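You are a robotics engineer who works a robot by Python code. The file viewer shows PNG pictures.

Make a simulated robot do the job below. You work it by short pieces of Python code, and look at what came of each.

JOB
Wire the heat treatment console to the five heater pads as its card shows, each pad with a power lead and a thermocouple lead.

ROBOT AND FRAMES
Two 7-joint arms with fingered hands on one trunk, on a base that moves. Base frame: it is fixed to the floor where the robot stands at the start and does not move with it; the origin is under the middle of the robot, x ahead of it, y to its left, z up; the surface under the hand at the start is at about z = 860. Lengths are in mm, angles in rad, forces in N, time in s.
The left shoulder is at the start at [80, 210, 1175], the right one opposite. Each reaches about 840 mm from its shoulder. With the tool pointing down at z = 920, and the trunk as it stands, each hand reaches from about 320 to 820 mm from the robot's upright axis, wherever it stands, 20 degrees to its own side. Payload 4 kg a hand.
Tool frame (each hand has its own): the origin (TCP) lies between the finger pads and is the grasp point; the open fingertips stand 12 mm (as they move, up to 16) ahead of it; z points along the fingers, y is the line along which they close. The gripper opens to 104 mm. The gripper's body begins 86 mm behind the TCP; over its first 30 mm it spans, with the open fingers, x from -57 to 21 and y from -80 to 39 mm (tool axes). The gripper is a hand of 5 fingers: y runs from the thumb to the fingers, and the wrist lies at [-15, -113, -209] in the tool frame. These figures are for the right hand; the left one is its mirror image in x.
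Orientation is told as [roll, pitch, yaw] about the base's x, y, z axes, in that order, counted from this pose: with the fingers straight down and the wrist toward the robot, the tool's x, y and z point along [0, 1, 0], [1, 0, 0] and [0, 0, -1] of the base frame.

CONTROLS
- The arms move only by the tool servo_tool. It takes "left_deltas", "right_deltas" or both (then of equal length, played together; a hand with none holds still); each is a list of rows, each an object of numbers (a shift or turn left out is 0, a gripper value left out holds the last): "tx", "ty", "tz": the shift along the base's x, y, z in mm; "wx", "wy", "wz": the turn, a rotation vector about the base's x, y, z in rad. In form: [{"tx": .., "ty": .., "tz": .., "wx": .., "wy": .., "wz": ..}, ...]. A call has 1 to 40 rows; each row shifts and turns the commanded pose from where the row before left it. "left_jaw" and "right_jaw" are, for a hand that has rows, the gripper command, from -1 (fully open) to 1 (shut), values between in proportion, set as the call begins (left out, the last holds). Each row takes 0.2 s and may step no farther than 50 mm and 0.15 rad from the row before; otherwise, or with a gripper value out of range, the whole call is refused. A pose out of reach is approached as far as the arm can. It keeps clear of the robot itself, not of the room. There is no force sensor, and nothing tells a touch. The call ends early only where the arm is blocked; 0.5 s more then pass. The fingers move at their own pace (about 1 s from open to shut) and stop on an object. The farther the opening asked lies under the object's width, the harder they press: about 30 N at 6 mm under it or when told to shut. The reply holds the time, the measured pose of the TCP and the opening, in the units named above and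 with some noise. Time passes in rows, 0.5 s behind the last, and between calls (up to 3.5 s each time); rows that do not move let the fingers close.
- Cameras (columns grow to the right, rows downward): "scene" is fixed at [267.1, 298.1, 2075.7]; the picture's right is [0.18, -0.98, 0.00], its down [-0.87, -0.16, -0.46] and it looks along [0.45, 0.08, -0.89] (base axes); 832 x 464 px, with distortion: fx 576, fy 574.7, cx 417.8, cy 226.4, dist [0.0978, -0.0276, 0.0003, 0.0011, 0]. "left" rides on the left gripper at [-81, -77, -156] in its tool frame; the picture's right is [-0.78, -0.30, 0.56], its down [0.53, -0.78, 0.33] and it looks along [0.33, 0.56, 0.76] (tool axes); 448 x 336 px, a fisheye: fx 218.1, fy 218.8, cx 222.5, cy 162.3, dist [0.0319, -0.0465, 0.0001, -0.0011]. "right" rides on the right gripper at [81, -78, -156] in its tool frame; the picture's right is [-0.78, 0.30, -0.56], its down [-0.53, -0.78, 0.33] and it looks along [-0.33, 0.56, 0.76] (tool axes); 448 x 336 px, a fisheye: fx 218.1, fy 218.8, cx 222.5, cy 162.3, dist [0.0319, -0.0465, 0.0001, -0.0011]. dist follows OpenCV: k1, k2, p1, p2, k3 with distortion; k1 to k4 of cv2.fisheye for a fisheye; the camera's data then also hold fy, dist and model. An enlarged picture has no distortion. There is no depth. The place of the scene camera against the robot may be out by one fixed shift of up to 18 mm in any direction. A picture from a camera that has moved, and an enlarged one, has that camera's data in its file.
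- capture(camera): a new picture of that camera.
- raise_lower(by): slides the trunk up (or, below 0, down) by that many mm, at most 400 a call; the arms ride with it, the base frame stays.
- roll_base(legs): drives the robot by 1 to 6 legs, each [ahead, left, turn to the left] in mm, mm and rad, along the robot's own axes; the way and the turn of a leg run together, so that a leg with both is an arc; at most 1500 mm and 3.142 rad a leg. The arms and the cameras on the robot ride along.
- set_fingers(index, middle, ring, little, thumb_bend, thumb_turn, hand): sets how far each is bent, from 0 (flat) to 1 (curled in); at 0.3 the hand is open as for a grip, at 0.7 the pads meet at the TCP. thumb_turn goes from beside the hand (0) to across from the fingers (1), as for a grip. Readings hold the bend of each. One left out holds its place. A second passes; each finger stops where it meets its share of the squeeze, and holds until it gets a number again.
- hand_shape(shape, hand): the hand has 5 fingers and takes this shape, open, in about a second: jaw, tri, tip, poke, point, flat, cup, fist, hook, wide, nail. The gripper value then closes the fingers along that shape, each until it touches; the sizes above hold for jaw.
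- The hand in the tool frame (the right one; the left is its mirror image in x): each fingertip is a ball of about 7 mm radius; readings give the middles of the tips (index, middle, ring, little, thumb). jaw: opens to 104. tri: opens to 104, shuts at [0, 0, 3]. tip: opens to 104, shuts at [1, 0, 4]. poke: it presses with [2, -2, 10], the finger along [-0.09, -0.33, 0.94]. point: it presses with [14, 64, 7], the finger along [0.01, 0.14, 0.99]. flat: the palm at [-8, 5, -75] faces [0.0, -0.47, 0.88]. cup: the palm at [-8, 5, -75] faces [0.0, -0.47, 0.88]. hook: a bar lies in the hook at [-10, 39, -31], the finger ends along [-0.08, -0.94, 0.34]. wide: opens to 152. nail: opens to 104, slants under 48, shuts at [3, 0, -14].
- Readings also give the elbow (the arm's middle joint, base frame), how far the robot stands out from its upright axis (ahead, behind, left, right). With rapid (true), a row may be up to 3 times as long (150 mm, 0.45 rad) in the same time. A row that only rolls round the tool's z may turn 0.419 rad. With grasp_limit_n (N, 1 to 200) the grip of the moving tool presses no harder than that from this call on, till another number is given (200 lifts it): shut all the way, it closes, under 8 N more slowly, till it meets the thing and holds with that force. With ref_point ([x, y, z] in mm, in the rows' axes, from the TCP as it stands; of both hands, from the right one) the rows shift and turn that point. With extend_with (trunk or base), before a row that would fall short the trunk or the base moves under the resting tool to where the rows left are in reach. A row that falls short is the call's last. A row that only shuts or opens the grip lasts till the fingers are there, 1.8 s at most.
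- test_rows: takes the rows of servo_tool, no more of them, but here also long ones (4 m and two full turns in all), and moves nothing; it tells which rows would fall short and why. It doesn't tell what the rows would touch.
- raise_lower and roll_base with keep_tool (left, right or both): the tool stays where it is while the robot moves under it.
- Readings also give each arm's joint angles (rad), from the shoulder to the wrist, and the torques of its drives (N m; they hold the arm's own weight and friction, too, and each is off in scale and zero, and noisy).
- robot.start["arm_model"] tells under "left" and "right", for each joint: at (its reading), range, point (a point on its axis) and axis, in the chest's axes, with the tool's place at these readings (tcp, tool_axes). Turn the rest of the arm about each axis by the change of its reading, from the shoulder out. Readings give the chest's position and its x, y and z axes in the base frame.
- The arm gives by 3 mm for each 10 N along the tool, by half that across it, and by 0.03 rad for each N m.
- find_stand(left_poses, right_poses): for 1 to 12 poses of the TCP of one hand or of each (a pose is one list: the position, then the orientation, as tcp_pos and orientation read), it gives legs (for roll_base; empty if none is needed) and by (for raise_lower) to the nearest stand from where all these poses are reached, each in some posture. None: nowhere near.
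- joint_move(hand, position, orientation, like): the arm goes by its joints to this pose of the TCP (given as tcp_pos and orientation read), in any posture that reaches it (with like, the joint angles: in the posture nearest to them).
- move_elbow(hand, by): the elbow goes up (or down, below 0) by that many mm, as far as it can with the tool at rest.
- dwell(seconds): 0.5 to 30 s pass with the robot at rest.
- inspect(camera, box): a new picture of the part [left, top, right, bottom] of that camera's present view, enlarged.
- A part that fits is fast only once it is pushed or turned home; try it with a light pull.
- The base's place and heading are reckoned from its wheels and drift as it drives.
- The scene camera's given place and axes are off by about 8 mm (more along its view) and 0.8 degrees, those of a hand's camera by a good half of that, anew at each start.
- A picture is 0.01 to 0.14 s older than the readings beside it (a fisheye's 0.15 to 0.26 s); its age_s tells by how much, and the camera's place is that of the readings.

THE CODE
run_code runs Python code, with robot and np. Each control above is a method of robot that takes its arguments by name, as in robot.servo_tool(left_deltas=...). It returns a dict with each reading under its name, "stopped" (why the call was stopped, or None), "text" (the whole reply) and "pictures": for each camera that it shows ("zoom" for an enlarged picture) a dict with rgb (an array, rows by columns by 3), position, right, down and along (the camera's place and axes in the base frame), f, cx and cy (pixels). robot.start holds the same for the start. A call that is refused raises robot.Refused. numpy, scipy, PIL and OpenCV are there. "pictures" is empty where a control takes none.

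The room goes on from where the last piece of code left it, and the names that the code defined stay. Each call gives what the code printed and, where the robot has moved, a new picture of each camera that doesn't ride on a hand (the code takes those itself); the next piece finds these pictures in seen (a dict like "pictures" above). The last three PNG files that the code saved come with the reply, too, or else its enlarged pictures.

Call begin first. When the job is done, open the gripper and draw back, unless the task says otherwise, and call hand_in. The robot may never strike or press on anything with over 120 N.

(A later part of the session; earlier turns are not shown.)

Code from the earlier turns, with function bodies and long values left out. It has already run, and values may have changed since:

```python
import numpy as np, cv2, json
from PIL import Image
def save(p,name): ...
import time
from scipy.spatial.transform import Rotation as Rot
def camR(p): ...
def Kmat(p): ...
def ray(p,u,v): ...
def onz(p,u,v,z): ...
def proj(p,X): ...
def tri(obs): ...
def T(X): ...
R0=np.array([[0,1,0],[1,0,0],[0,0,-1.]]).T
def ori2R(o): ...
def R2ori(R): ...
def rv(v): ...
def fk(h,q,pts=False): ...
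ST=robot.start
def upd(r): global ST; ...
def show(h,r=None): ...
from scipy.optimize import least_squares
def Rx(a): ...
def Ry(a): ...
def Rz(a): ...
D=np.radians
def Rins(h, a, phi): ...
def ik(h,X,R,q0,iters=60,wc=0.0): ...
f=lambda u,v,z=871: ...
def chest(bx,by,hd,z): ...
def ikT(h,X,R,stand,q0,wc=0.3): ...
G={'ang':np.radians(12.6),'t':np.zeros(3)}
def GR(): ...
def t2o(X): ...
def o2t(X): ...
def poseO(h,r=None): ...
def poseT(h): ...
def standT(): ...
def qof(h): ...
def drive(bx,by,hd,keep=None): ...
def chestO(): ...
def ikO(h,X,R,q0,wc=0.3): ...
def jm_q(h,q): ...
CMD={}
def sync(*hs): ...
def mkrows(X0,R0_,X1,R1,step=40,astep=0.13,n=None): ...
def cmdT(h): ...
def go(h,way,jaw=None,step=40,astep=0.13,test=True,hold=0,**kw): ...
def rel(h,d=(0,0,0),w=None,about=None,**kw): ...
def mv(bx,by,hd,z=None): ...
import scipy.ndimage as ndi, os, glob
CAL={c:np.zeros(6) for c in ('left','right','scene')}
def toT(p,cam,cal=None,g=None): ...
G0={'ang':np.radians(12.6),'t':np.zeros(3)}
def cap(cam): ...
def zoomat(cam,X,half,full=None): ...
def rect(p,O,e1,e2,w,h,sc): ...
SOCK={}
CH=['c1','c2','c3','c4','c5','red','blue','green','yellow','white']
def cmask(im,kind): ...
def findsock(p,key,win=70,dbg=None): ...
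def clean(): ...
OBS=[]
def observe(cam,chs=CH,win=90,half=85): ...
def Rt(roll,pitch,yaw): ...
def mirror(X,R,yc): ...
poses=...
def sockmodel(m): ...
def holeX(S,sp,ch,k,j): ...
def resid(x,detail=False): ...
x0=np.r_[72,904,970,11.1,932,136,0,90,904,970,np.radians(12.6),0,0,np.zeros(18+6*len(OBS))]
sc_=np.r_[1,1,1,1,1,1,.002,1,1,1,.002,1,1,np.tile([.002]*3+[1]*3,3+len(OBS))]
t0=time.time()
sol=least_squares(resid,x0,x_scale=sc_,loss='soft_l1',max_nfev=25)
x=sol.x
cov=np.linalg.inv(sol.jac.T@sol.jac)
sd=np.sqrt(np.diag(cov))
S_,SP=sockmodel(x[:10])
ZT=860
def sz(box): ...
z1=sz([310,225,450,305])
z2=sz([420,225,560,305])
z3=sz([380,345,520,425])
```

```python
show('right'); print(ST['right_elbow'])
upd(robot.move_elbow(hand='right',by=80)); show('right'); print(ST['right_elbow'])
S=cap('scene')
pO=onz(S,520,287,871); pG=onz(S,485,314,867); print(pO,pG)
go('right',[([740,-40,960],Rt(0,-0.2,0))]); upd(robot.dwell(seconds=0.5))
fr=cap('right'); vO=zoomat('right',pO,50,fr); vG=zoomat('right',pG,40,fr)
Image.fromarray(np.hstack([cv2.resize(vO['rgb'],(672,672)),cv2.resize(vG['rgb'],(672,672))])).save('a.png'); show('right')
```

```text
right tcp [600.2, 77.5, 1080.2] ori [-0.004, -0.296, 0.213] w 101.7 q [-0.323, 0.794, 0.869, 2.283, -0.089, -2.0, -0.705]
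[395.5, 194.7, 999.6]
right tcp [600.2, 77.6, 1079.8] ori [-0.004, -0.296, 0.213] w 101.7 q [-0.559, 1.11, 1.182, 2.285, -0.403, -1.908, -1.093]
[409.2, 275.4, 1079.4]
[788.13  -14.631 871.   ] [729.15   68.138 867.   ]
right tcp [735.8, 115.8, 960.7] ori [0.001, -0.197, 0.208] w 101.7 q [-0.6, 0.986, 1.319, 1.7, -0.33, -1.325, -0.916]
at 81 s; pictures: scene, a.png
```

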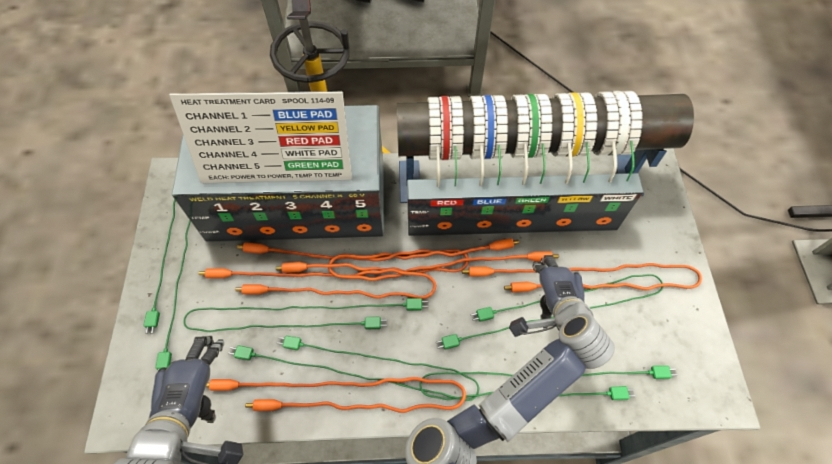

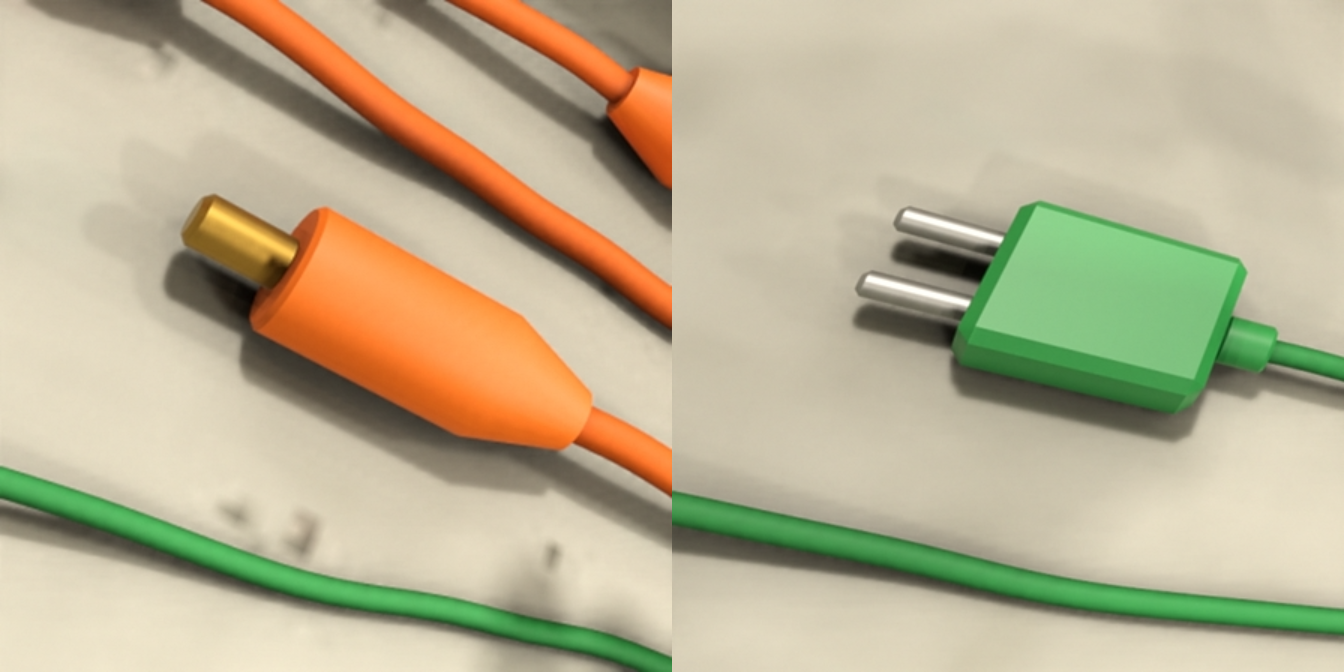

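```python
from scipy.spatial import ConvexHull
DIM={'P':np.array([11.2,40.,58.,5.5,4.2,15.]),'T':np.array([34.,25.4,13.,2.,15.,2.,5.68,7.,3.7])}
def ring(s,r,y=0,n=36):
    a=np.linspace(0,2*np.pi,n,endpoint=False); return np.c_[np.full(n,s),y+r*np.cos(a),r*np.sin(a)]
def model(kind,d=None):
    d=DIM[kind] if d is None else d
    if kind=='P':
        r,l1,l2,r2,rp,lp=d
        return [('P',np.vstack([ring(0,r-1),ring(-1,r),ring(-l1,r),ring(-l2,r2)])),('gold',np.vstack([ring(0,rp),ring(lp-1,rp),ring(lp,rp-1)]))]
    L,W_,H_,c,lp,rp,hs,lr,rr=d; V=[]
    for sx in (-1,1):
        for sy in (-1,1):
            for sz_ in (-1,1):
                V+=[[sx*L/2-L/2,sy*(W_/2-c),sz_*(H_/2-c)],[sx*(L/2-c)-L/2,sy*W_/2,sz_*(H_/2-c)],[sx*(L/2-c)-L/2,sy*(W_/2-c),sz_*H_/2]]
    return [('T',np.array(V))]+[('silver',np.vstack([ring(0,rp,y,16),ring(lp-0.8,rp,y,16),ring(lp,rp-0.8,y,16)])) for y in (hs,-hs)]+[('T',np.vstack([ring(-L,rr,0,16),ring(-L-lr,rr,0,16)]))]
def classmaps(p):
    if 'cm' in p: return p['cm']
    im=p['rgb']; hsv=cv2.cvtColor(im,cv2.COLOR_RGB2HSV).astype(np.float32); H_,S_,V_=hsv[...,0],hsv[...,1],hsv[...,2]
    sg=lambda x:np.clip(x,0,1)
    cm={'P':sg((S_-110)/50)*((H_<17)|(H_>176))*sg((V_-45)/25),'gold':sg((S_-85)/50)*((H_>=16)&(H_<=32))*sg((V_-30)/20),'T':sg((S_-45)/35)*((H_>=48)&(H_<=85))*sg((V_-30)/20)}
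    cm['silver']=sg((75-S_)/30)*sg((V_-50)/30)
    cm={k:cv2.GaussianBlur(v.astype(np.float32),(0,0),0.6) for k,v in cm.items()}
    cm['rgb']=cv2.GaussianBlur(im.astype(np.float32),(0,0),0.6)
    p['cm']=cm; return cm
def silh(p,parts,X,R,ds=1.5):
    """silhouette samples: part, i, j, frac, normal"""
    uv=[proj(p,X+V@R.T) for _,V in parts]; hulls=[ConvexHull(u) for u in uv]; out=[]
    dep=[np.linalg.norm(X+R@V.mean(0)-p['position']) for _,V in parts]; ppm=p['f']/((X-p['position'])@p['along'])
    for k,(cl,V) in enumerate(parts):
        vs=hulls[k].vertices; acc=0
        for a,b in zip(vs,np.roll(vs,-1)):
            e=uv[k][b]-uv[k][a]; l=np.linalg.norm(e)
            if l<1e-6: continue
            nrm=np.array([e[1],-e[0]])/l; t=acc
            while t<l:
                q=uv[k][a]+e*t/l; ok=True
                for m in range(len(parts)):
                    if m!=k and (hulls[m].equations[:,:2]@q+hulls[m].equations[:,2]).max()<0.4*ppm and (parts[m][0]==cl or dep[m]<dep[k] or abs(V[a,0])+abs(V[b,0])<1e-6): ok=False
                if ok and not(cl in('gold','silver') and abs(V[a,0])+abs(V[b,0])<1e-6): out.append((k,a,b,t/l,nrm,q))
                t+=ds*ppm*(0.6 if cl in('gold','silver') else 1)
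            acc=t-l
    return out,ppm
def edges(p,parts,X,R,L):
    sm,ppm=silh(p,parts,X,R); cm=classmaps(p); out=[]; Hh,Ww=p['rgb'].shape[:2]
    ts=np.arange(-L*ppm-3,L*ppm+3.01,0.5); w=4
    for k,a,b,fr,nrm,q in sm:
        cl=parts[k][0]
        if cl=='silver' and L>1.6: continue
        pts=q+ts[:,None]*nrm
        if pts.min()<1 or pts[:,0].max()>Ww-2 or pts[:,1].max()>Hh-2: continue
        c=ndi.map_coordinates(cm[cl],[pts[:,1],pts[:,0]],order=1)
        col=np.array([ndi.map_coordinates(cm['rgb'][...,i],[pts[:,1],pts[:,0]],order=1) for i in range(3)]).T
        ker=np.ones(w)/w; cs=np.convolve(c,ker,'valid'); ins=cs[:-w]; ous=cs[w:]; tt=ts[w:-w+1]-0.25
        gr=np.linalg.norm(col[w+1:len(ts)-w+2]-col[w-2:len(ts)-w-1],axis=1)
        s=(ins-ous)*np.clip(gr/40,0,1.0)**0.5
        sw=s*np.exp(-0.5*(tt/(L*ppm))**2); i=np.argmax(sw)
        if s[i]<0.45: continue
        lo,hi=max(0,i-3),min(len(tt),i+4); g2=gr[lo:hi]**3; t=(tt[lo:hi]*g2).sum()/g2.sum()
        out.append((k,a,b,fr,nrm,q+t*nrm,ppm))
    return out,len(sm)
def fitplug(kind,X,R,views,Ls=(6,4,2.5,1.5,1.0,0.7),sp=(8,0.25),flat=None,dims=False,shift=0.0,verbose=False):
    """shift: sigma (mm) of a free image shift per view"""
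    X0,R00=X.copy(),R.copy(); d=DIM[kind].copy(); d0=d.copy(); nv=len(views); sh=np.zeros((nv,2))
    for L in Ls:
        parts=model(kind,d); E=[]
        for vi,p in enumerate(views):
            p2=dict(p); classmaps(p); p2['cm']=p['cm']; ppm=p['f']/((X-p['position'])@p['along']); p2['cx']=p['cx']+sh[vi,0]*ppm; p2['cy']=p['cy']+sh[vi,1]*ppm
            E.append(edges(p2,parts,X,R,L))
        def res(x,raw=False):
            Xn=X+x[:3]; Rn=rv(x[3:6])@R; dn=d+(x[6+2*nv:] if dims else 0); pr=model(kind,dn) if dims else parts; out=[]
            for vi,(p,(e,_)) in enumerate(zip(views,E)):
                if not e: out.append(np.zeros(0)); continue
                P3=np.array([pr[k][1][a]*(1-fr)+pr[k][1][b]*fr for k,a,b,fr,*_ in e])
                uv=proj(p,Xn+P3@Rn.T)+(sh[vi]+x[6+2*vi:8+2*vi])*e[0][6]; N=np.array([t[4] for t in e]); Q=np.array([t[5] for t in e])
                out.append(((uv-Q)*N).sum(1)/e[0][6])
            if raw: return out
            r=np.concatenate(out)/(0.2*L+0.05); r=np.sign(r)*np.sqrt(np.log1p(r*r))*(0.2*L+0.05)/0.3
            pri=[(Xn-X0)/sp[0],Rot.from_matrix(Rn@R00.T).as_rotvec()/sp[1],(sh.ravel()+x[6:6+2*nv])/max(shift,1e-3)]
            if kind=='P': pri.append([x[3:6]@R[:,0]/0.01])
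            if flat is not None: pri+=[[(Xn[2]-flat)/0.3,Rn[2,0]/0.005]]+([[Rn[2,1]/0.005]] if kind=='T' else [])
            if dims: pri.append((dn-d0)/2)
            return np.concatenate([r]+[np.array(t,float) for t in pri])
        n=6+2*nv+(len(d) if dims else 0); xs=np.ones(n); xs[3:6]=0.03
        so=least_squares(res,np.zeros(n),x_scale=xs,max_nfev=8); xx=so.x; rr=res(xx,True)
        X=X+xx[:3]; R=rv(xx[3:6])@R; sh=sh+xx[6:6+2*nv].reshape(nv,2)
        if dims: d=d+xx[6+2*nv:]
    info=dict(inl=[(int((np.abs(r)<0.35).sum()),e[1]) for r,e in zip(rr,E)],sh=sh,d=d,cov=np.linalg.inv(so.jac.T@so.jac)[:6,:6])
    return X,R,info
def overlay(p,kind,X,R,sh=(0,0),d=None,size=560,extra=()):
    s=size/p['rgb'].shape[0]; im=cv2.resize(p['rgb'],None,fx=s,fy=s,interpolation=cv2.INTER_CUBIC)
    sm,ppm=silh(p,model(kind,d),X,R,ds=1.2)
    for t in sm: cv2.circle(im,tuple(np.round((t[5]+np.array(sh)*ppm+0.5)*s-0.5).astype(int).tolist()),1,(0,80,255) if kind=='P' else (255,0,255),-1)
    for Xe in extra: cv2.drawMarker(im,tuple(np.round((proj(p,Xe)[0]+0.5)*s-0.5).astype(int).tolist()),(255,255,0),cv2.MARKER_CROSS,9,1)
    if im.shape[1]>size*1.2:
        c=int(np.clip(proj(p,X)[0,0]*s,size*0.6,im.shape[1]-size*0.6)); im=im[:,c-int(size*.6):c+int(size*.6)]
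    return im
def sheet(ims,name='a.png',n=3):
    rows=[np.hstack([cv2.copyMakeBorder(i,0,max(j.shape[0] for j in ims[k:k+n])-i.shape[0],0,2,0) for i in ims[k:k+n]]) for k in range(0,len(ims),n)]
    w=max(r.shape[1] for r in rows); Image.fromarray(np.vstack([cv2.copyMakeBorder(r,0,2,0,w-r.shape[1],0) for r in rows])).save(name)
sO=zoomat('scene',pO,70); sG=zoomat('scene',pG,70)
lO=zoomat('left',pO,60); lG=zoomat('left',pG,60); print(lO is None,lG is None)
t0=time.time()
XO,RO,iO=fitplug('P',pO+[0,22,0],Rz(D(92)),[vO,sO],Ls=(8,6,4,2.5,1.5,1,0.7,0.7),dims=True,flat=871.2,shift=3); print(XO,RO[:,0],iO['inl'],iO['sh'],iO['d'])
XG,RG,iG=fitplug('T',pG+[-3,16,0],Rz(D(103)),[vG,sG],Ls=(8,6,4,2.5,1.5,1,0.7,0.7),dims=True,flat=866.5,shift=3); print(XG,RG[:,0],iG['inl'],iG['sh'],iG['d'],time.time()-t0)
sheet([overlay(v,'P',XO,RO,s,iO['d']) for v,s in zip([vO,sO],iO['sh'])]+[overlay(v,'T',XG,RG,s,iG['d']) for v,s in zip([vG,sG],iG['sh'])],n=2)
```

```text
False False
[791.849   0.005 871.116] [-0.036  0.999 -0.   ] [(117, 132), (123, 135)] [[-0.568  1.479]
 [-4.618  4.146]] [11.054 38.236 55.292  5.486  4.526 15.807]
[728.635  80.288 866.462] [-0.218  0.976  0.001] [(79, 176), (74, 155)] [[ 0.518  1.091]
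 [-4.107  3.212]] [34.178 25.166 13.171  2.033 15.001  1.802  5.724  7.842  3.929] 3.790708065032959
at 81 s; pictures: a.png
```

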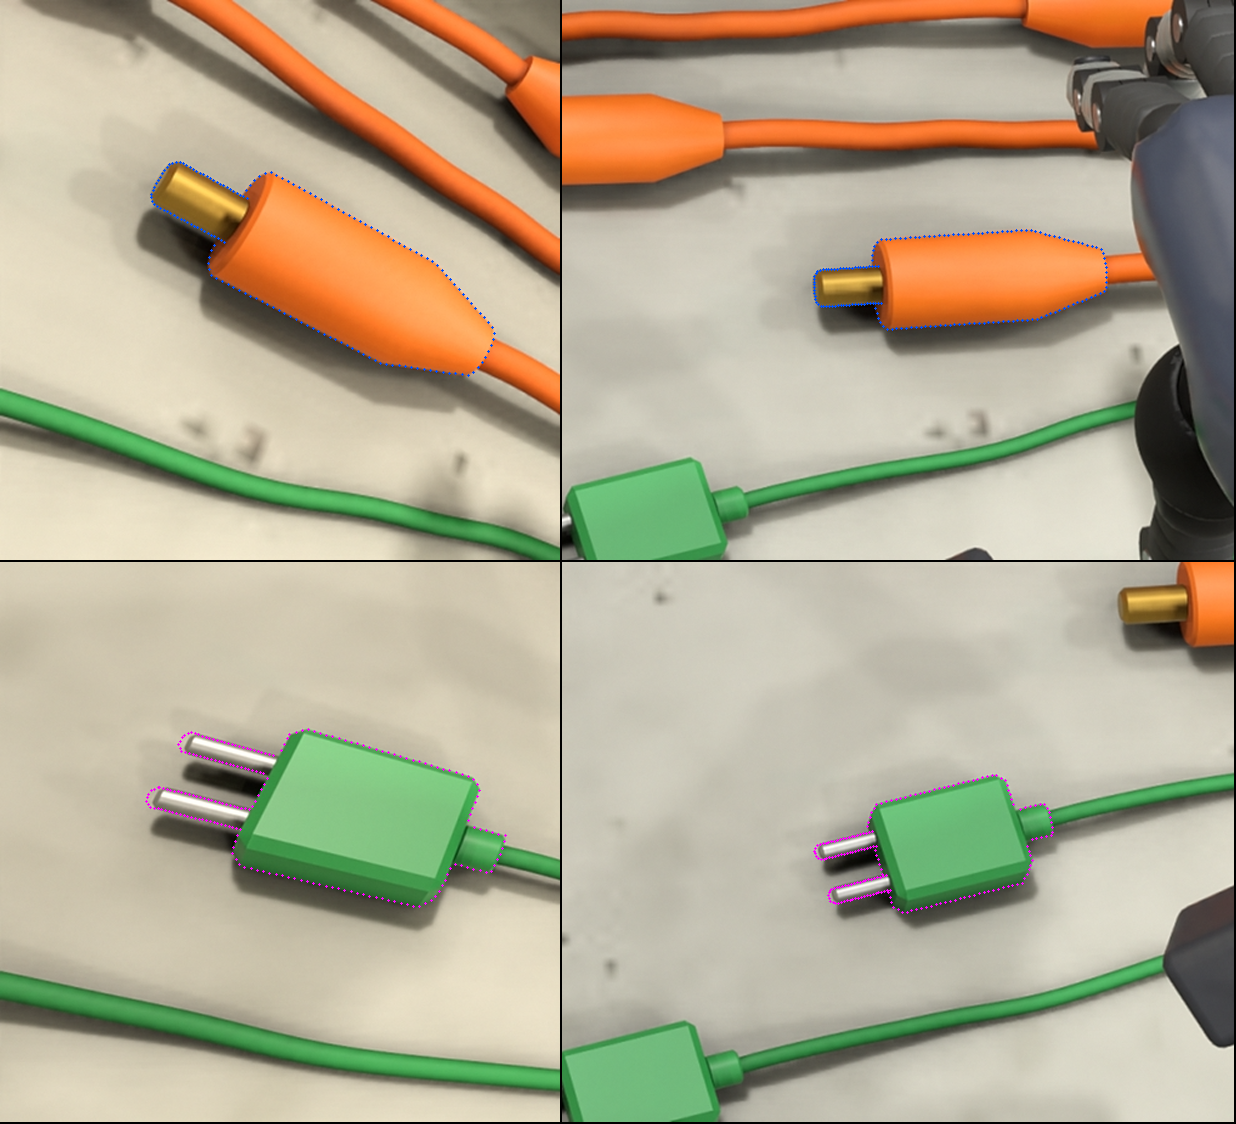

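```python
DIM['P']=np.array([11.05,38.1,55.2,5.5,4.5,16.]); DIM['T']=np.array([34.1,25.1,13.1,2.,14.,2.,5.68,8.,3.95])
print(sO['raw']['position'],sO['raw']['along'],OBS[0][1][0][4]['position'],OBS[0][1][0][4]['along'])
o=observe('scene',win=70); print(len(o))
for ch,k,j,uv,raw in o[::4]:
    p=toT(raw,'scene'); print(ch,k,(proj(p,holeX(SOCK,SP,ch,k,j))[0]-uv)/raw['f']*1400)
o2=observe('right',CH[5:8]); o3=observe('left',CH[1:5])
for nm,oo in(('right',o2),('left',o3)):
  for ch,k,j,uv,raw in oo[::2]:
    p=toT(raw,nm); Xh=holeX(SOCK,SP,ch,k,j); print(nm,ch,k,(proj(p,Xh)[0]-uv)/raw['f']*((Xh-p['position'])@p['along']))
clean()
```

```text
[ 267.1  298.1 2075.7] [ 0.45   0.085 -0.889] [ 267.1  298.1 2075.7] [ 0.45   0.085 -0.889]
30
c1 P [ 3.132 -0.965]
c2 T [ 2.798 -0.339]
c3 T [ 2.913 -0.536]
c5 P [ 3.662 -1.284]
red T [ 3.993 -1.057]
blue T [ 4.105 -1.293]
yellow P [ 4.321 -1.86 ]
white T [ 4.597 -1.697]
right red P [-1.793  2.764]
right red T [-2.098  2.946]
right blue T [-2.668  2.347]
right green P [-2.537  1.829]
right green T [-2.791  1.922]
left c2 P [-1.645 -1.109]
left c2 T [-1.702 -1.2  ]
left c3 T [-1.534 -1.501]
left c4 P [-1.319 -1.481]
left c4 T [-1.284 -1.599]
left c5 T [-0.906 -1.698]
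at 81 s; pictures: 300_zoom.png, 301_zoom.png, 302_zoom.png
```

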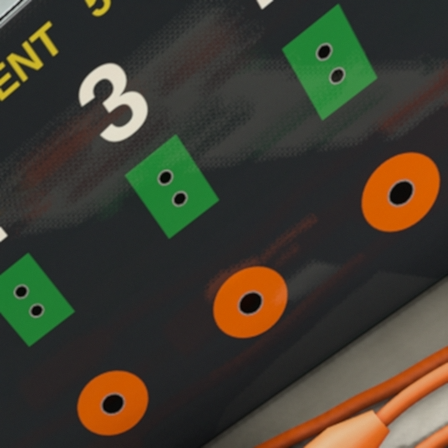

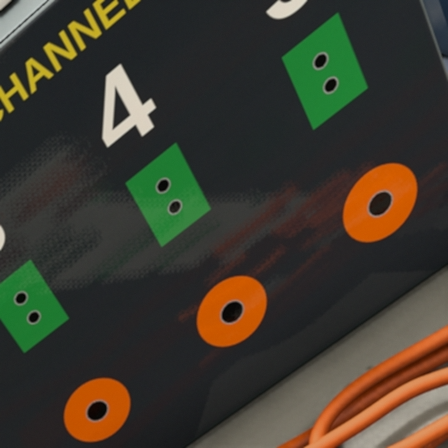

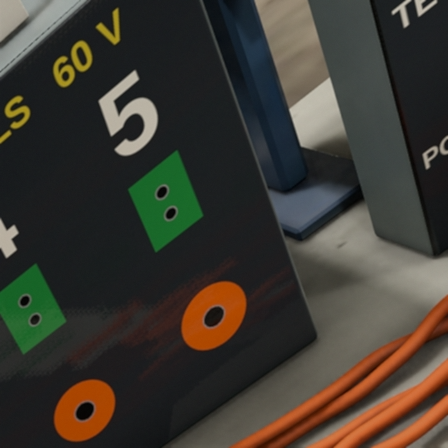

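```python
CAL['scene']=x[25:31]+x[31:37]
def jm(h,X,R,like=None):
    kw={} if like is None else {'like':[float(v) for v in like]}
    r=upd(robot.joint_move(hand=h,position=[float(v) for v in t2o(X)],orientation=[float(v) for v in R2ori(GR()@R)],**kw)); CMD[h]=(t2o(X),GR()@R); return r
upd(robot.hand_shape(shape='tip',hand='right'))
go('right',[([740,-40,1060],None)],jaw=0.5)
Rv=Rins('right',D(35),D(90))
q,err,mg,el=ikT('right',np.array([740,130,1020]),Rv,standT(),[0.3,0.9,-0.3,1.6,0,-1.2,1.0]); print(q,err,mg,el)
jm('right',[740,130,1020],Rv,like=q); show('right'); print(o2t(ST['right_elbow']))
Xr,Rr=poseT('right')
s1=zoomat('scene',Xr+Rr@[0,0,-80],170); l1=zoomat('left',Xr+Rr@[0,0,-60],150)
def grid(p,X,R,axes,size=700):
    s=size/p['rgb'].shape[0]; im=cv2.resize(p['rgb'],None,fx=s,fy=s,interpolation=cv2.INTER_CUBIC)
    for a in range(-80,101,20):
        for b in range(-160,21,20):
            v=np.zeros(3); v[axes]=a; v[2]=b
            cv2.circle(im,tuple(np.round(proj(p,X+R@v)[0]*s).astype(int).tolist()),4 if a==0 or b==0 else 2,(255,0,0) if a==0 and b==0 else (0,255,255),-1)
    return im
Image.fromarray(grid(s1,Xr,Rr,0)).save('a.png'); save(l1,'b.png')
```

```text
[ 0.055  0.547  0.146  1.605  0.743 -1.646  2.249] 2.365427174717804e-13 0.36130145764145616 [373.404  22.247 953.408]
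code25:9: UserWarning: Gimbal lock detected. Setting third angle to zero since it is not possible to uniquely determine all angles.
  jm('right',[740,130,1020],Rv,like=q); show('right'); print(o2t(ST['right_elbow']))
right tcp [699.5, 279.5, 1018.8] ori [-2.508, 1.569, 1.807] w 25.0 q [1.005, 1.094, -1.428, 1.63, 1.513, -0.881, 2.618]
[ 364.555 -208.027 1079.9  ]
Traceback (most recent call last):
  File "code25", line 19, in <module>
    Image.fromarray(grid(s1,Xr,Rr,0)).save('a.png'); save(l1,'b.png')
                                                     ~~~~^^^^^^^^^^^^
  File "code1", line 7, in save
    def save(p,name): Image.fromarray(p['rgb']).save(name)
                                      ~^^^^^^^
TypeError: 'NoneType' object is not subscriptable
at 88 s; pictures: scene, a.png
```

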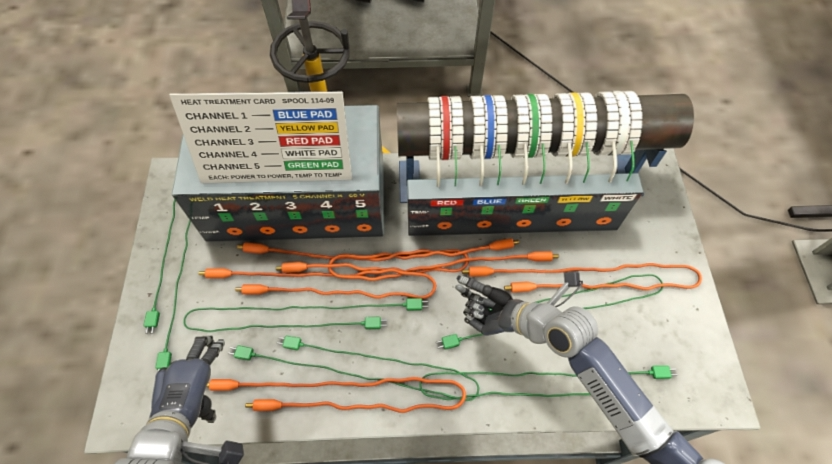

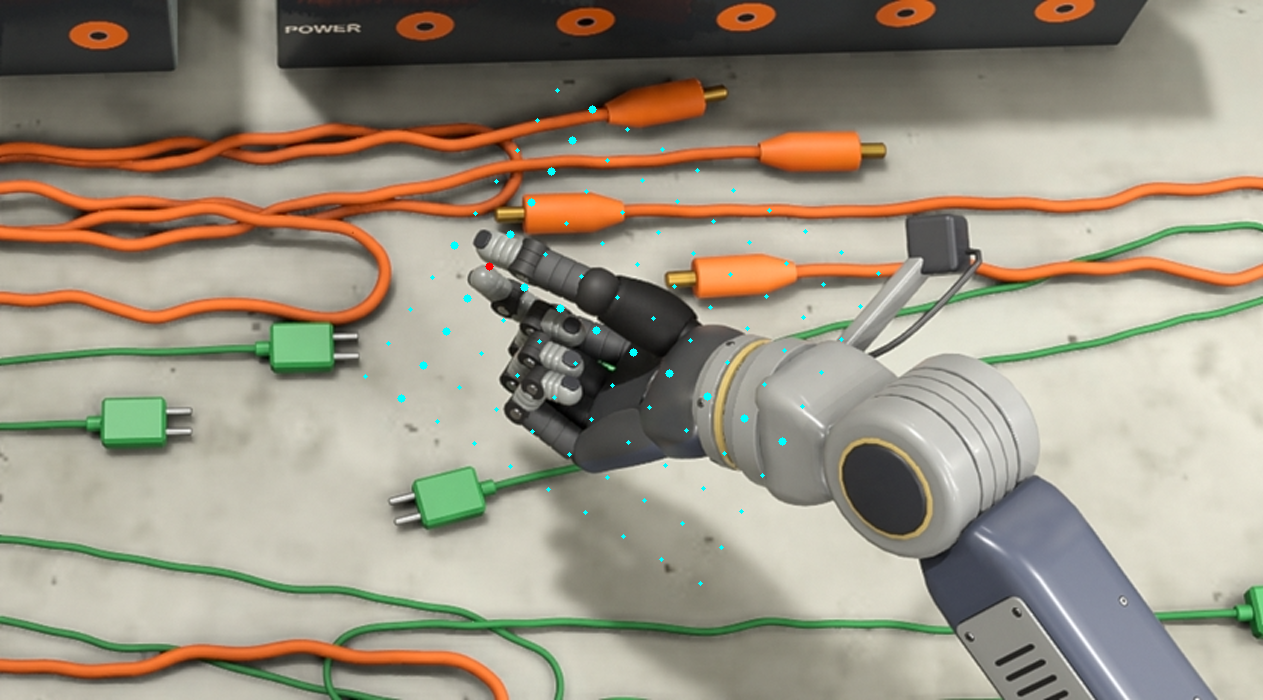

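```python
import warnings; warnings.filterwarnings('ignore')
go('left',[([660,500,1060],Rt(0,-1.1,-0.8))]); show('left'); upd(robot.dwell(seconds=0.5))
l1=zoomat('left',Xr+Rr@[0,0,-50],130)
Image.fromarray(grid(l1,Xr,Rr,1,900)).save('a.png'); save(cap('left'),'b.png')
```

```text
left tcp [542.2, 627.1, 1059.8] ori [0.006, -1.104, -0.589] w 102.0 q [1.258, 0.417, -0.719, 1.59, 1.943, -1.253, -1.286]
at 92 s; pictures: scene, a.png, b.png
```

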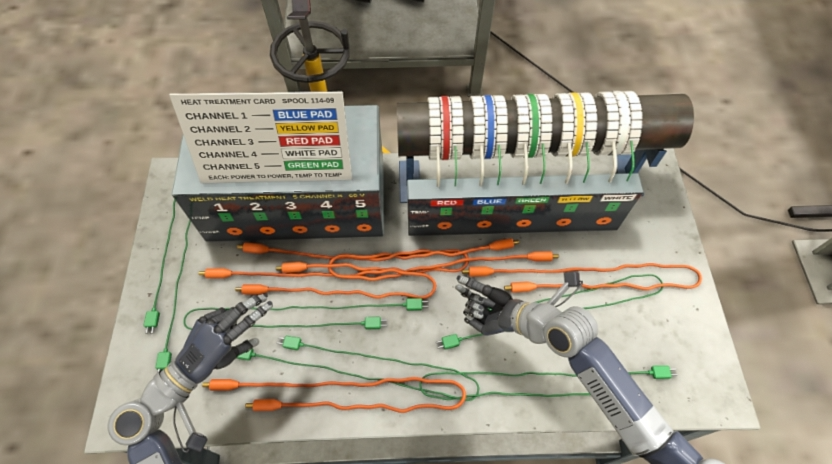

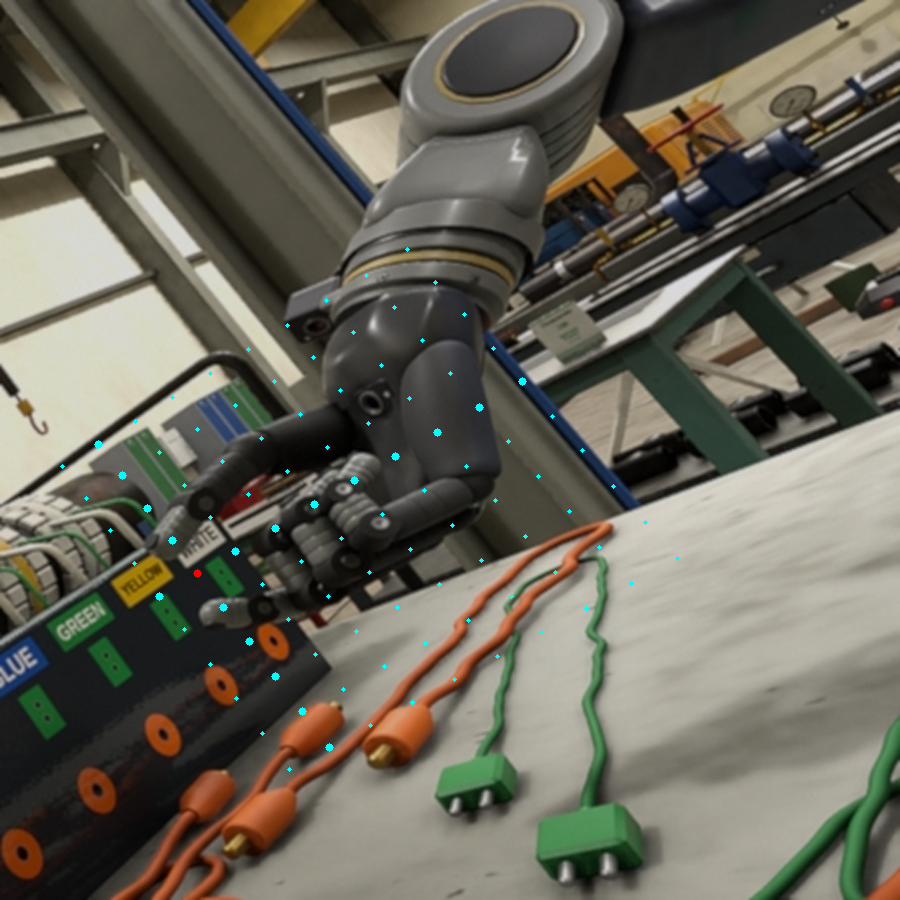

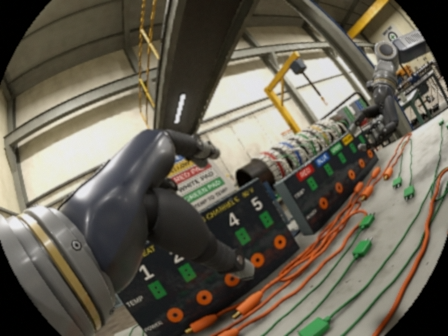

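```python
MS={'left':[],'right':[]}
MPOS={'right':np.array([81,-77.7,-156.]),'left':np.array([-81,-77.3,-156.])}
def mount_sample(h,full):
    X,R=poseO(h); raw=full['raw']; MS[h].append((R.T@(raw['position']-X),R.T@camR(raw).T))
def mountR(h):
    nom=np.array([[-0.777,0.3,-0.556],[-0.533,-0.779,0.331],[-0.334,0.555,0.762]])
    if h=='left': nom=nom*np.array([-1,1,1]); nom[0]*=-1
    M=nom.T*2+sum(m[1] for m in MS[h]); u,_,vt=np.linalg.svd(M); return u@vt
def bycmd(h,p):
    """same picture, with the camera placed by the commanded tool pose"""
    X,R=cmdT(h); Rc=R@mountR(h); pos=X+R@MPOS[h]+Rc@CAL[h][3:]; Rc=Rc@rv(CAL[h][:3])
    q=dict(p); q.update(position=pos,right=Rc[:,0],down=Rc[:,1],along=Rc[:,2]); return q
def capm(h):
    f=cap(h); mount_sample(h,f); return f
ZP={'P':ZT+11.05,'T':ZT+6.55}
def yawof(R): return np.arctan2(R[1,0],R[0,0])
def scene_plug(kind,u,v,yaw):
    S=cap('scene'); c=onz(S,u,v,ZP[kind]); z=zoomat('scene',c,70,S); R=Rz(D(yaw))
    X,R,i=fitplug(kind,c+R[:,0]*(24 if kind=='P' else 17),R,[z],Ls=(9,7,5,3,2,1,0.7),flat=ZP[kind])
    print('scene plug',X,np.degrees(yawof(R)),i['inl']); return X,R,overlay(z,kind,X,R,size=400)
GP={'P':dict(a=D(25),g=20.5,up=3.0,shape='tri',jaw=0.28),'T':dict(a=D(35),g=17,up=4.0,shape='tip',jaw=0.2)}
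def graspPose(h,kind,X,R,**o):
    gp=dict(GP[kind]); gp.update(o); yw=yawof(R); Rg=Rz(yw)@Rins(h,gp['a'],0)
    return X-R[:,0]*gp['g']+[0,0,gp['up']],Rg
def look_plug(h,kind,X,R,flat=True):
    f=capm(h); z=bycmd(h,zoomat(h,X-R[:,0]*15,52,f))
    X2,R2,i=fitplug(kind,X,R,[z],flat=ZP[kind] if flat else None)
    print('hand plug',X2,np.degrees(yawof(R2)),i['inl'],'moved',X2-X); return X2,R2,overlay(z,kind,X2,R2,size=400),z
go('left',[([600,560,1080],Rt(0,-0.6,-0.3))])
upd(robot.hand_shape(shape='tri',hand='right'))
Xp,Rp,im0=scene_plug('P',520,287,92)
Xg,Rg=graspPose('right','P',Xp,Rp)
go('right',[(Xg+[-30,0,150],Rg)],jaw=0.28); go('right',[(Xg+[0,0,45],Rg)],hold=2); show('right'); print(o2t(ST['right_elbow']))
Xp,Rp,im1,z=look_plug('right','P',Xp,Rp)
X3,R3,i3=fitplug('P',Xp,Rp,[z]); print(X3,R3[:,0],np.sqrt(np.diag(i3['cov'])))
sheet([im0,im1]); print(MS['right'])
```

```text
scene plug [788.634   1.17  871.077] 92.0764938037855 [(124, 136)]
right tcp [777.6, 144.7, 919.4] ori [0.438, 0.003, 0.247] w 37.4 q [0.935, 1.176, -1.407, 1.162, 1.459, -0.85, 0.195]
[ 387.857 -206.712 1100.7  ]
hand plug [788.046   1.461 870.834] 92.11613026787921 [(99, 134)] moved [-0.589  0.291 -0.243]
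[788.974   1.827 868.237] [-0.069  0.996  0.061] [0.377 0.147 1.076 0.02  0.01  0.008]
[(array([  82.052,  -77.297, -155.331]), array([[-0.776, -0.536, -0.333],
       [ 0.296, -0.776,  0.557],
       [-0.557,  0.334,  0.76 ]]))]
at 101 s; pictures: scene, a.png
```

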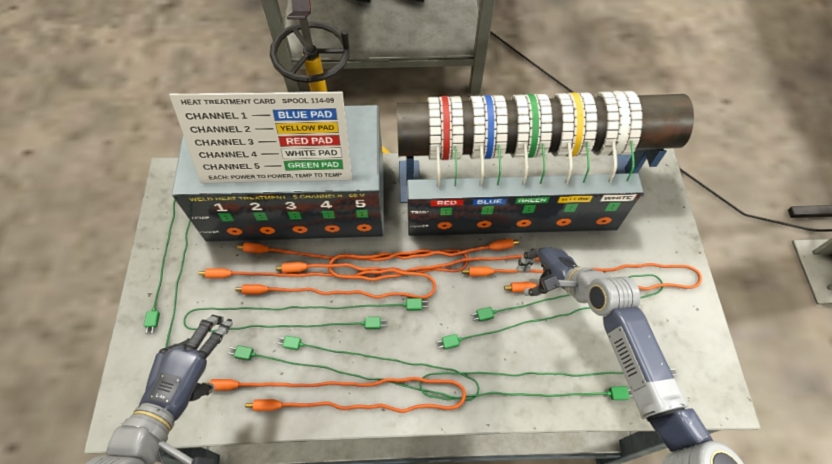

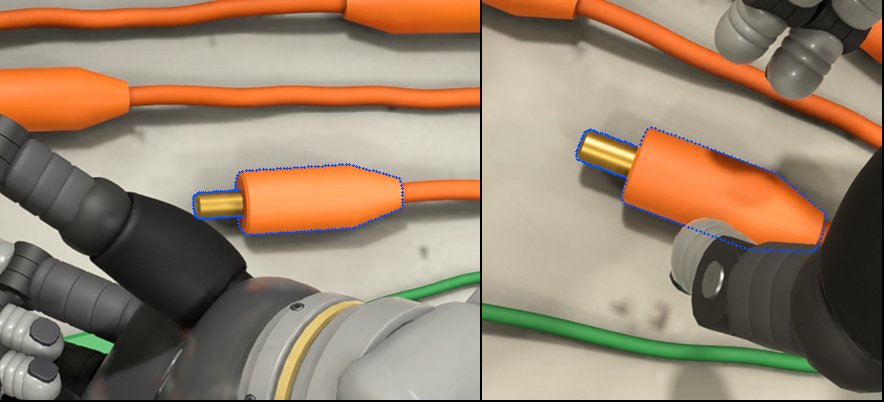

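```python
Xg,Rg=graspPose('right','P',Xp,Rp)
go('right',[(Xg+[0,0,15],Rg)],step=15); go('right',[(Xg,Rg)],step=5,hold=1); show('right'); print(poseT('right')[0]-Xg,ST['right_fingertips'])
za_=zoomat('right',Xp-Rp[:,0]*15,52)
rel('right',jaw=1.0,hold=4); show('right'); print(ST['right_fingertips'],ST['right_bend'])
zb_=zoomat('right',Xp-Rp[:,0]*15,52)
rel('right',(0,0,24),step=8); rel('right',(0,0,40),step=20,hold=1); show('right'); print(ST['right_fingertips'])
Xt,Rt_=cmdT('right'); Xe=Xp+[0,0,64]
f=capm('right'); z=bycmd('right',zoomat('right',Xe-Rp[:,0]*15,52,f)); s=zoomat('scene',Xe-Rp[:,0]*15,70)
X2,R2,i2=fitplug('P',Xe,Rp,[z,s],shift=1.5); print(X2-Xe,R2[:,0],Rp[:,0],i2['inl'],i2['sh'])
sheet([za_['rgb'],zb_['rgb'],overlay(z,'P',X2,R2,i2['sh'][0],size=448),overlay(s,'P',X2,R2,i2['sh'][1],size=448)],n=2)
```

```text
right tcp [777.1, 144.5, 875.2] ori [0.437, -0.003, 0.247] w 37.6 q [0.92, 1.094, -1.431, 1.094, 1.454, -0.775, 0.115]
[-0.14  -0.918  1.355] [[9.1, 25.8, 4.0], [-8.9, 25.0, 4.1], [-25.3, -7.3, -55.0], [-37.3, -7.5, -62.7], [0.3, -26.8, 3.4]]
right tcp [777.5, 144.1, 877.6] ori [0.442, -0.001, 0.247] w 10.9 q [0.92, 1.096, -1.429, 1.094, 1.457, -0.777, 0.115]
[[12.4, 10.7, 3.8], [-4.2, 14.3, 3.6], [-24.8, -6.5, -62.9], [-36.5, -7.1, -69.9], [-0.1, -15.7, 3.0]] [0.66, 0.64, 1.0, 1.0, 0.63, 1.0]
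right tcp [778.2, 145.2, 938.4] ori [0.438, 0.002, 0.247] w 12.0 q [0.941, 1.21, -1.398, 1.19, 1.464, -0.874, 0.23]
[[8.6, 10.9, 4.2], [-10.0, 14.0, 3.4], [-24.7, -4.0, -65.8], [-37.1, -5.5, -70.9], [0.3, -16.4, 2.6]]
[  4.249  -2.804 -16.745] [-0.039  0.997 -0.06 ] [-0.037  0.999 -0.   ] [(34, 135), (82, 135)] [[-0.746 -2.634]
 [ 1.975  2.934]]
at 107 s; pictures: scene, a.png
```

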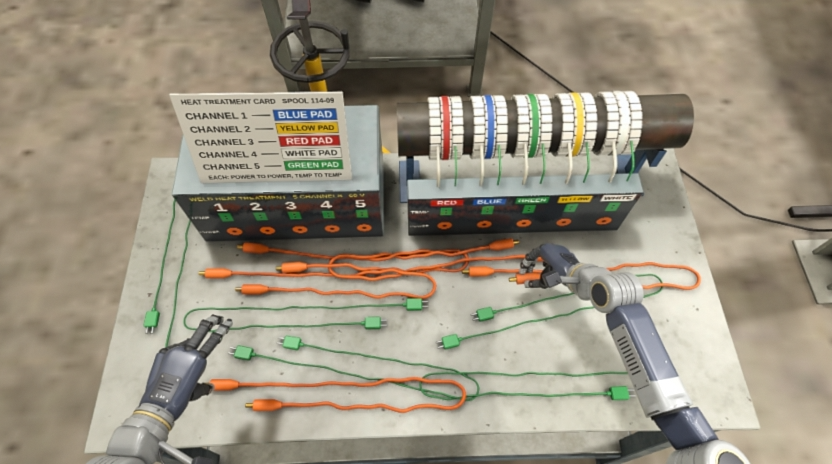

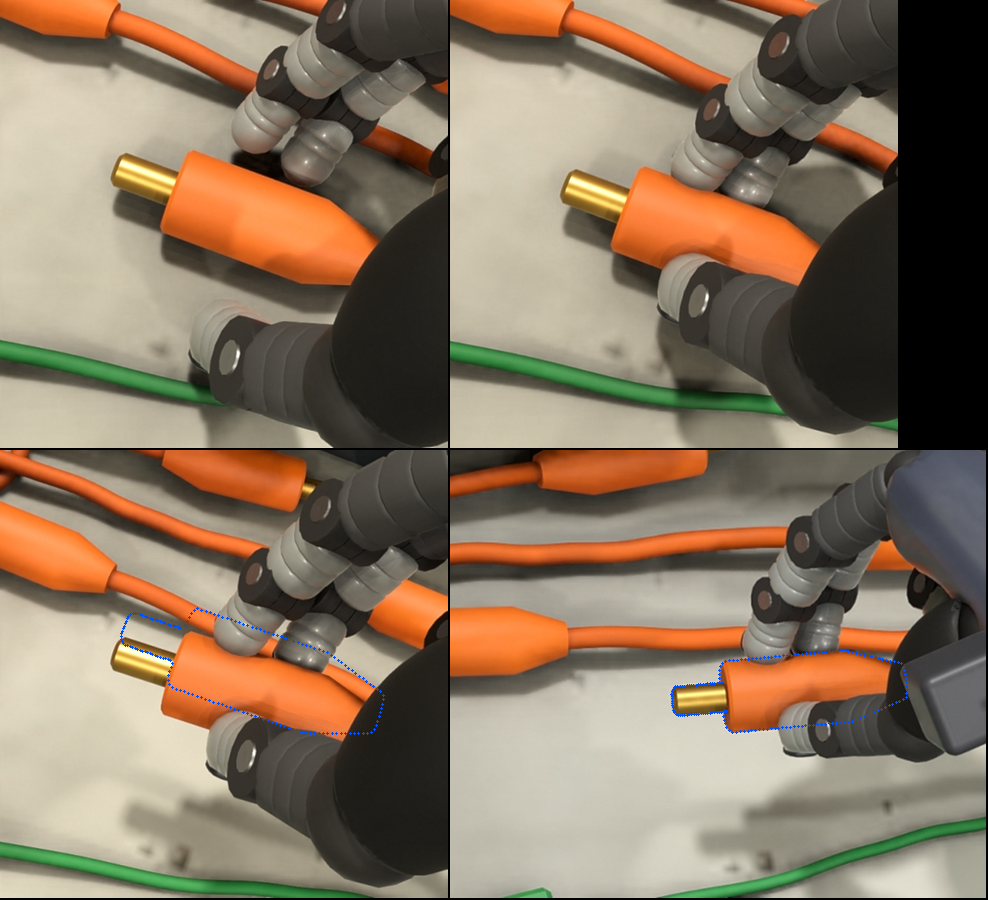

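```python
def multifit(kind,X,R,views,n=6,sx=4,sr=0.08,seed=0,Ls=(4,2.5,1.5,1.0,0.7),**kw):
    rg=np.random.default_rng(seed); best=None
    for i in range(n):
        X0=X+(rg.normal(size=3)*sx if i else 0); R0_=rv(rg.normal(size=3)*sr*(i>0))@R
        try: X2,R2,inf=fitplug(kind,X0,R0_,views,Ls=Ls,**kw)
        except Exception as e: continue
        sc=sum(a/max(b,1) for a,b in inf['inl'])
        if best is None or sc>best[0]: best=(sc,X2,R2,inf)
    return best[1:]
go('left',[([700,420,1040],Rt(0,-0.8,-0.9))],hold=2)
f=capm('right'); z=bycmd('right',zoomat('right',Xe-Rp[:,0]*15,52,f)); s=zoomat('scene',Xe-Rp[:,0]*15,70); lz=zoomat('left',Xe-Rp[:,0]*15,60,capm('left'))
t0=time.time(); X2,R2,i2=multifit('P',Xe+[0,0,-6],Rp,[z,s,lz],shift=1.5); print(time.time()-t0,X2-Xe,R2[:,0],i2['inl'],i2['sh'])
Xt,Rt_=cmdT('right'); print('in tool',Rt_.T@(X2-Xt),Rt_.T@R2[:,0])
for t in np.array(ST['right_fingertips'])[[0,1,4]]:
    v=Xt+Rt_@t-X2; print(v@R2[:,0],v-(v@R2[:,0])*R2[:,0])
sheet([overlay(v,'P',X2,R2,sh,size=448) for v,sh in zip([z,s,lz],i2['sh'])]); show('right')
```

```text
6.989151477813721 [-0.938 -2.085 -9.569] [-0.041  0.997 -0.069] [(67, 134), (82, 135), (68, 104)] [[-0.595  2.343]
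 [ 0.851  1.099]
 [-2.711  2.857]]
in tool [11.406 -1.014 19.198] [ 0.875 -0.004  0.485]
-9.575067172046438 [12.235  1.365 12.407]
-26.43892402016241 [14.889  0.848  3.435]
-17.696784685639905 [-15.466   0.003   9.12 ]
right tcp [776.7, 145.1, 938.0] ori [0.438, 0.002, 0.247] w 11.5 q [0.942, 1.206, -1.4, 1.192, 1.464, -0.873, 0.229]
at 109 s; pictures: scene, a.png
```

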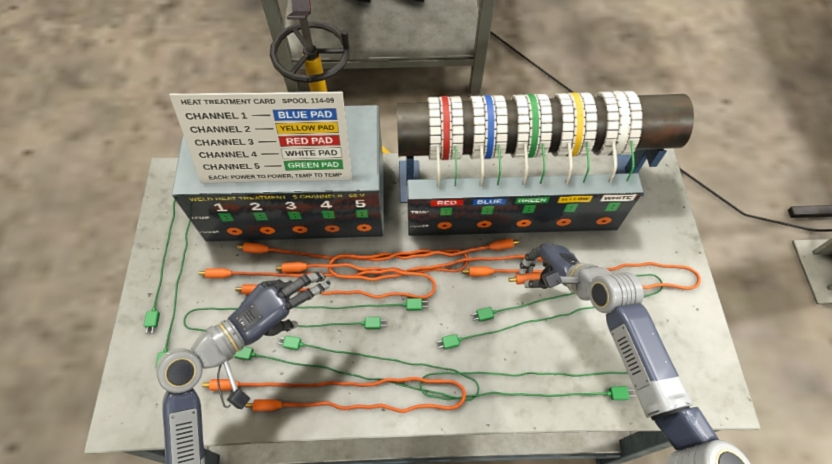

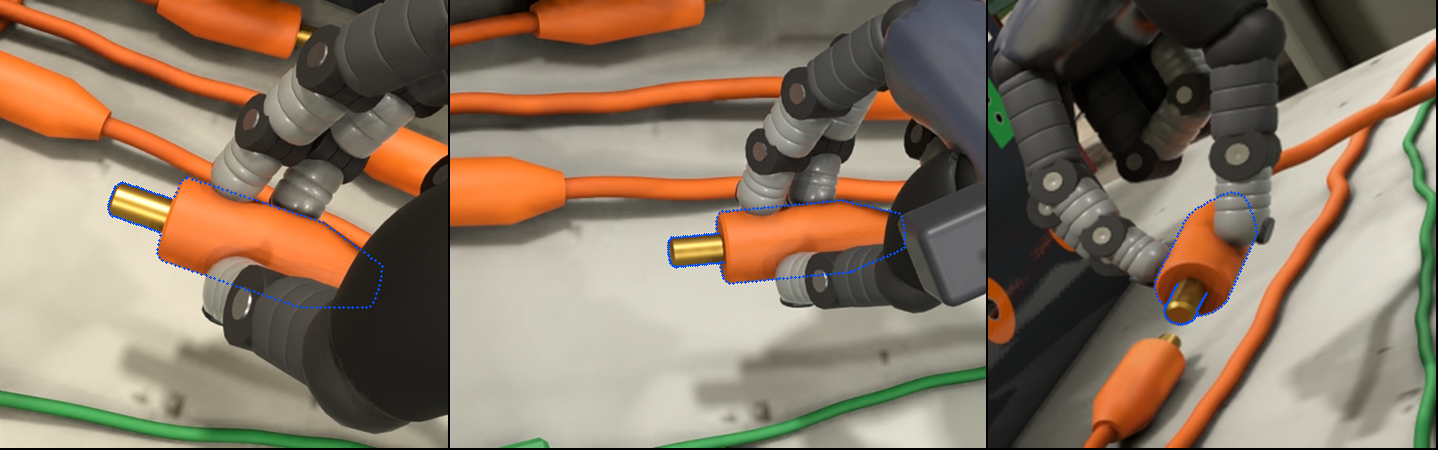

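```python
rel('right',(0,0,-45),step=15); rel('right',(0,0,-10),step=4,hold=1); rel('right',jaw=0.3,hold=3); rel('right',(0,0,50),step=15)
go('left',[([680,480,1080],Rt(0,-0.8,-0.3))],hold=2)
fl=capm('left'); lz=zoomat('left',[960,330,1080],190,fl); s=zoomat('scene',[960,330,1080],190)
sheet([cv2.resize(lz['rgb'],(896,896))],'a.png'); save(s,'b.png')
```

```text
at 116 s; pictures: scene, a.png, b.png
```

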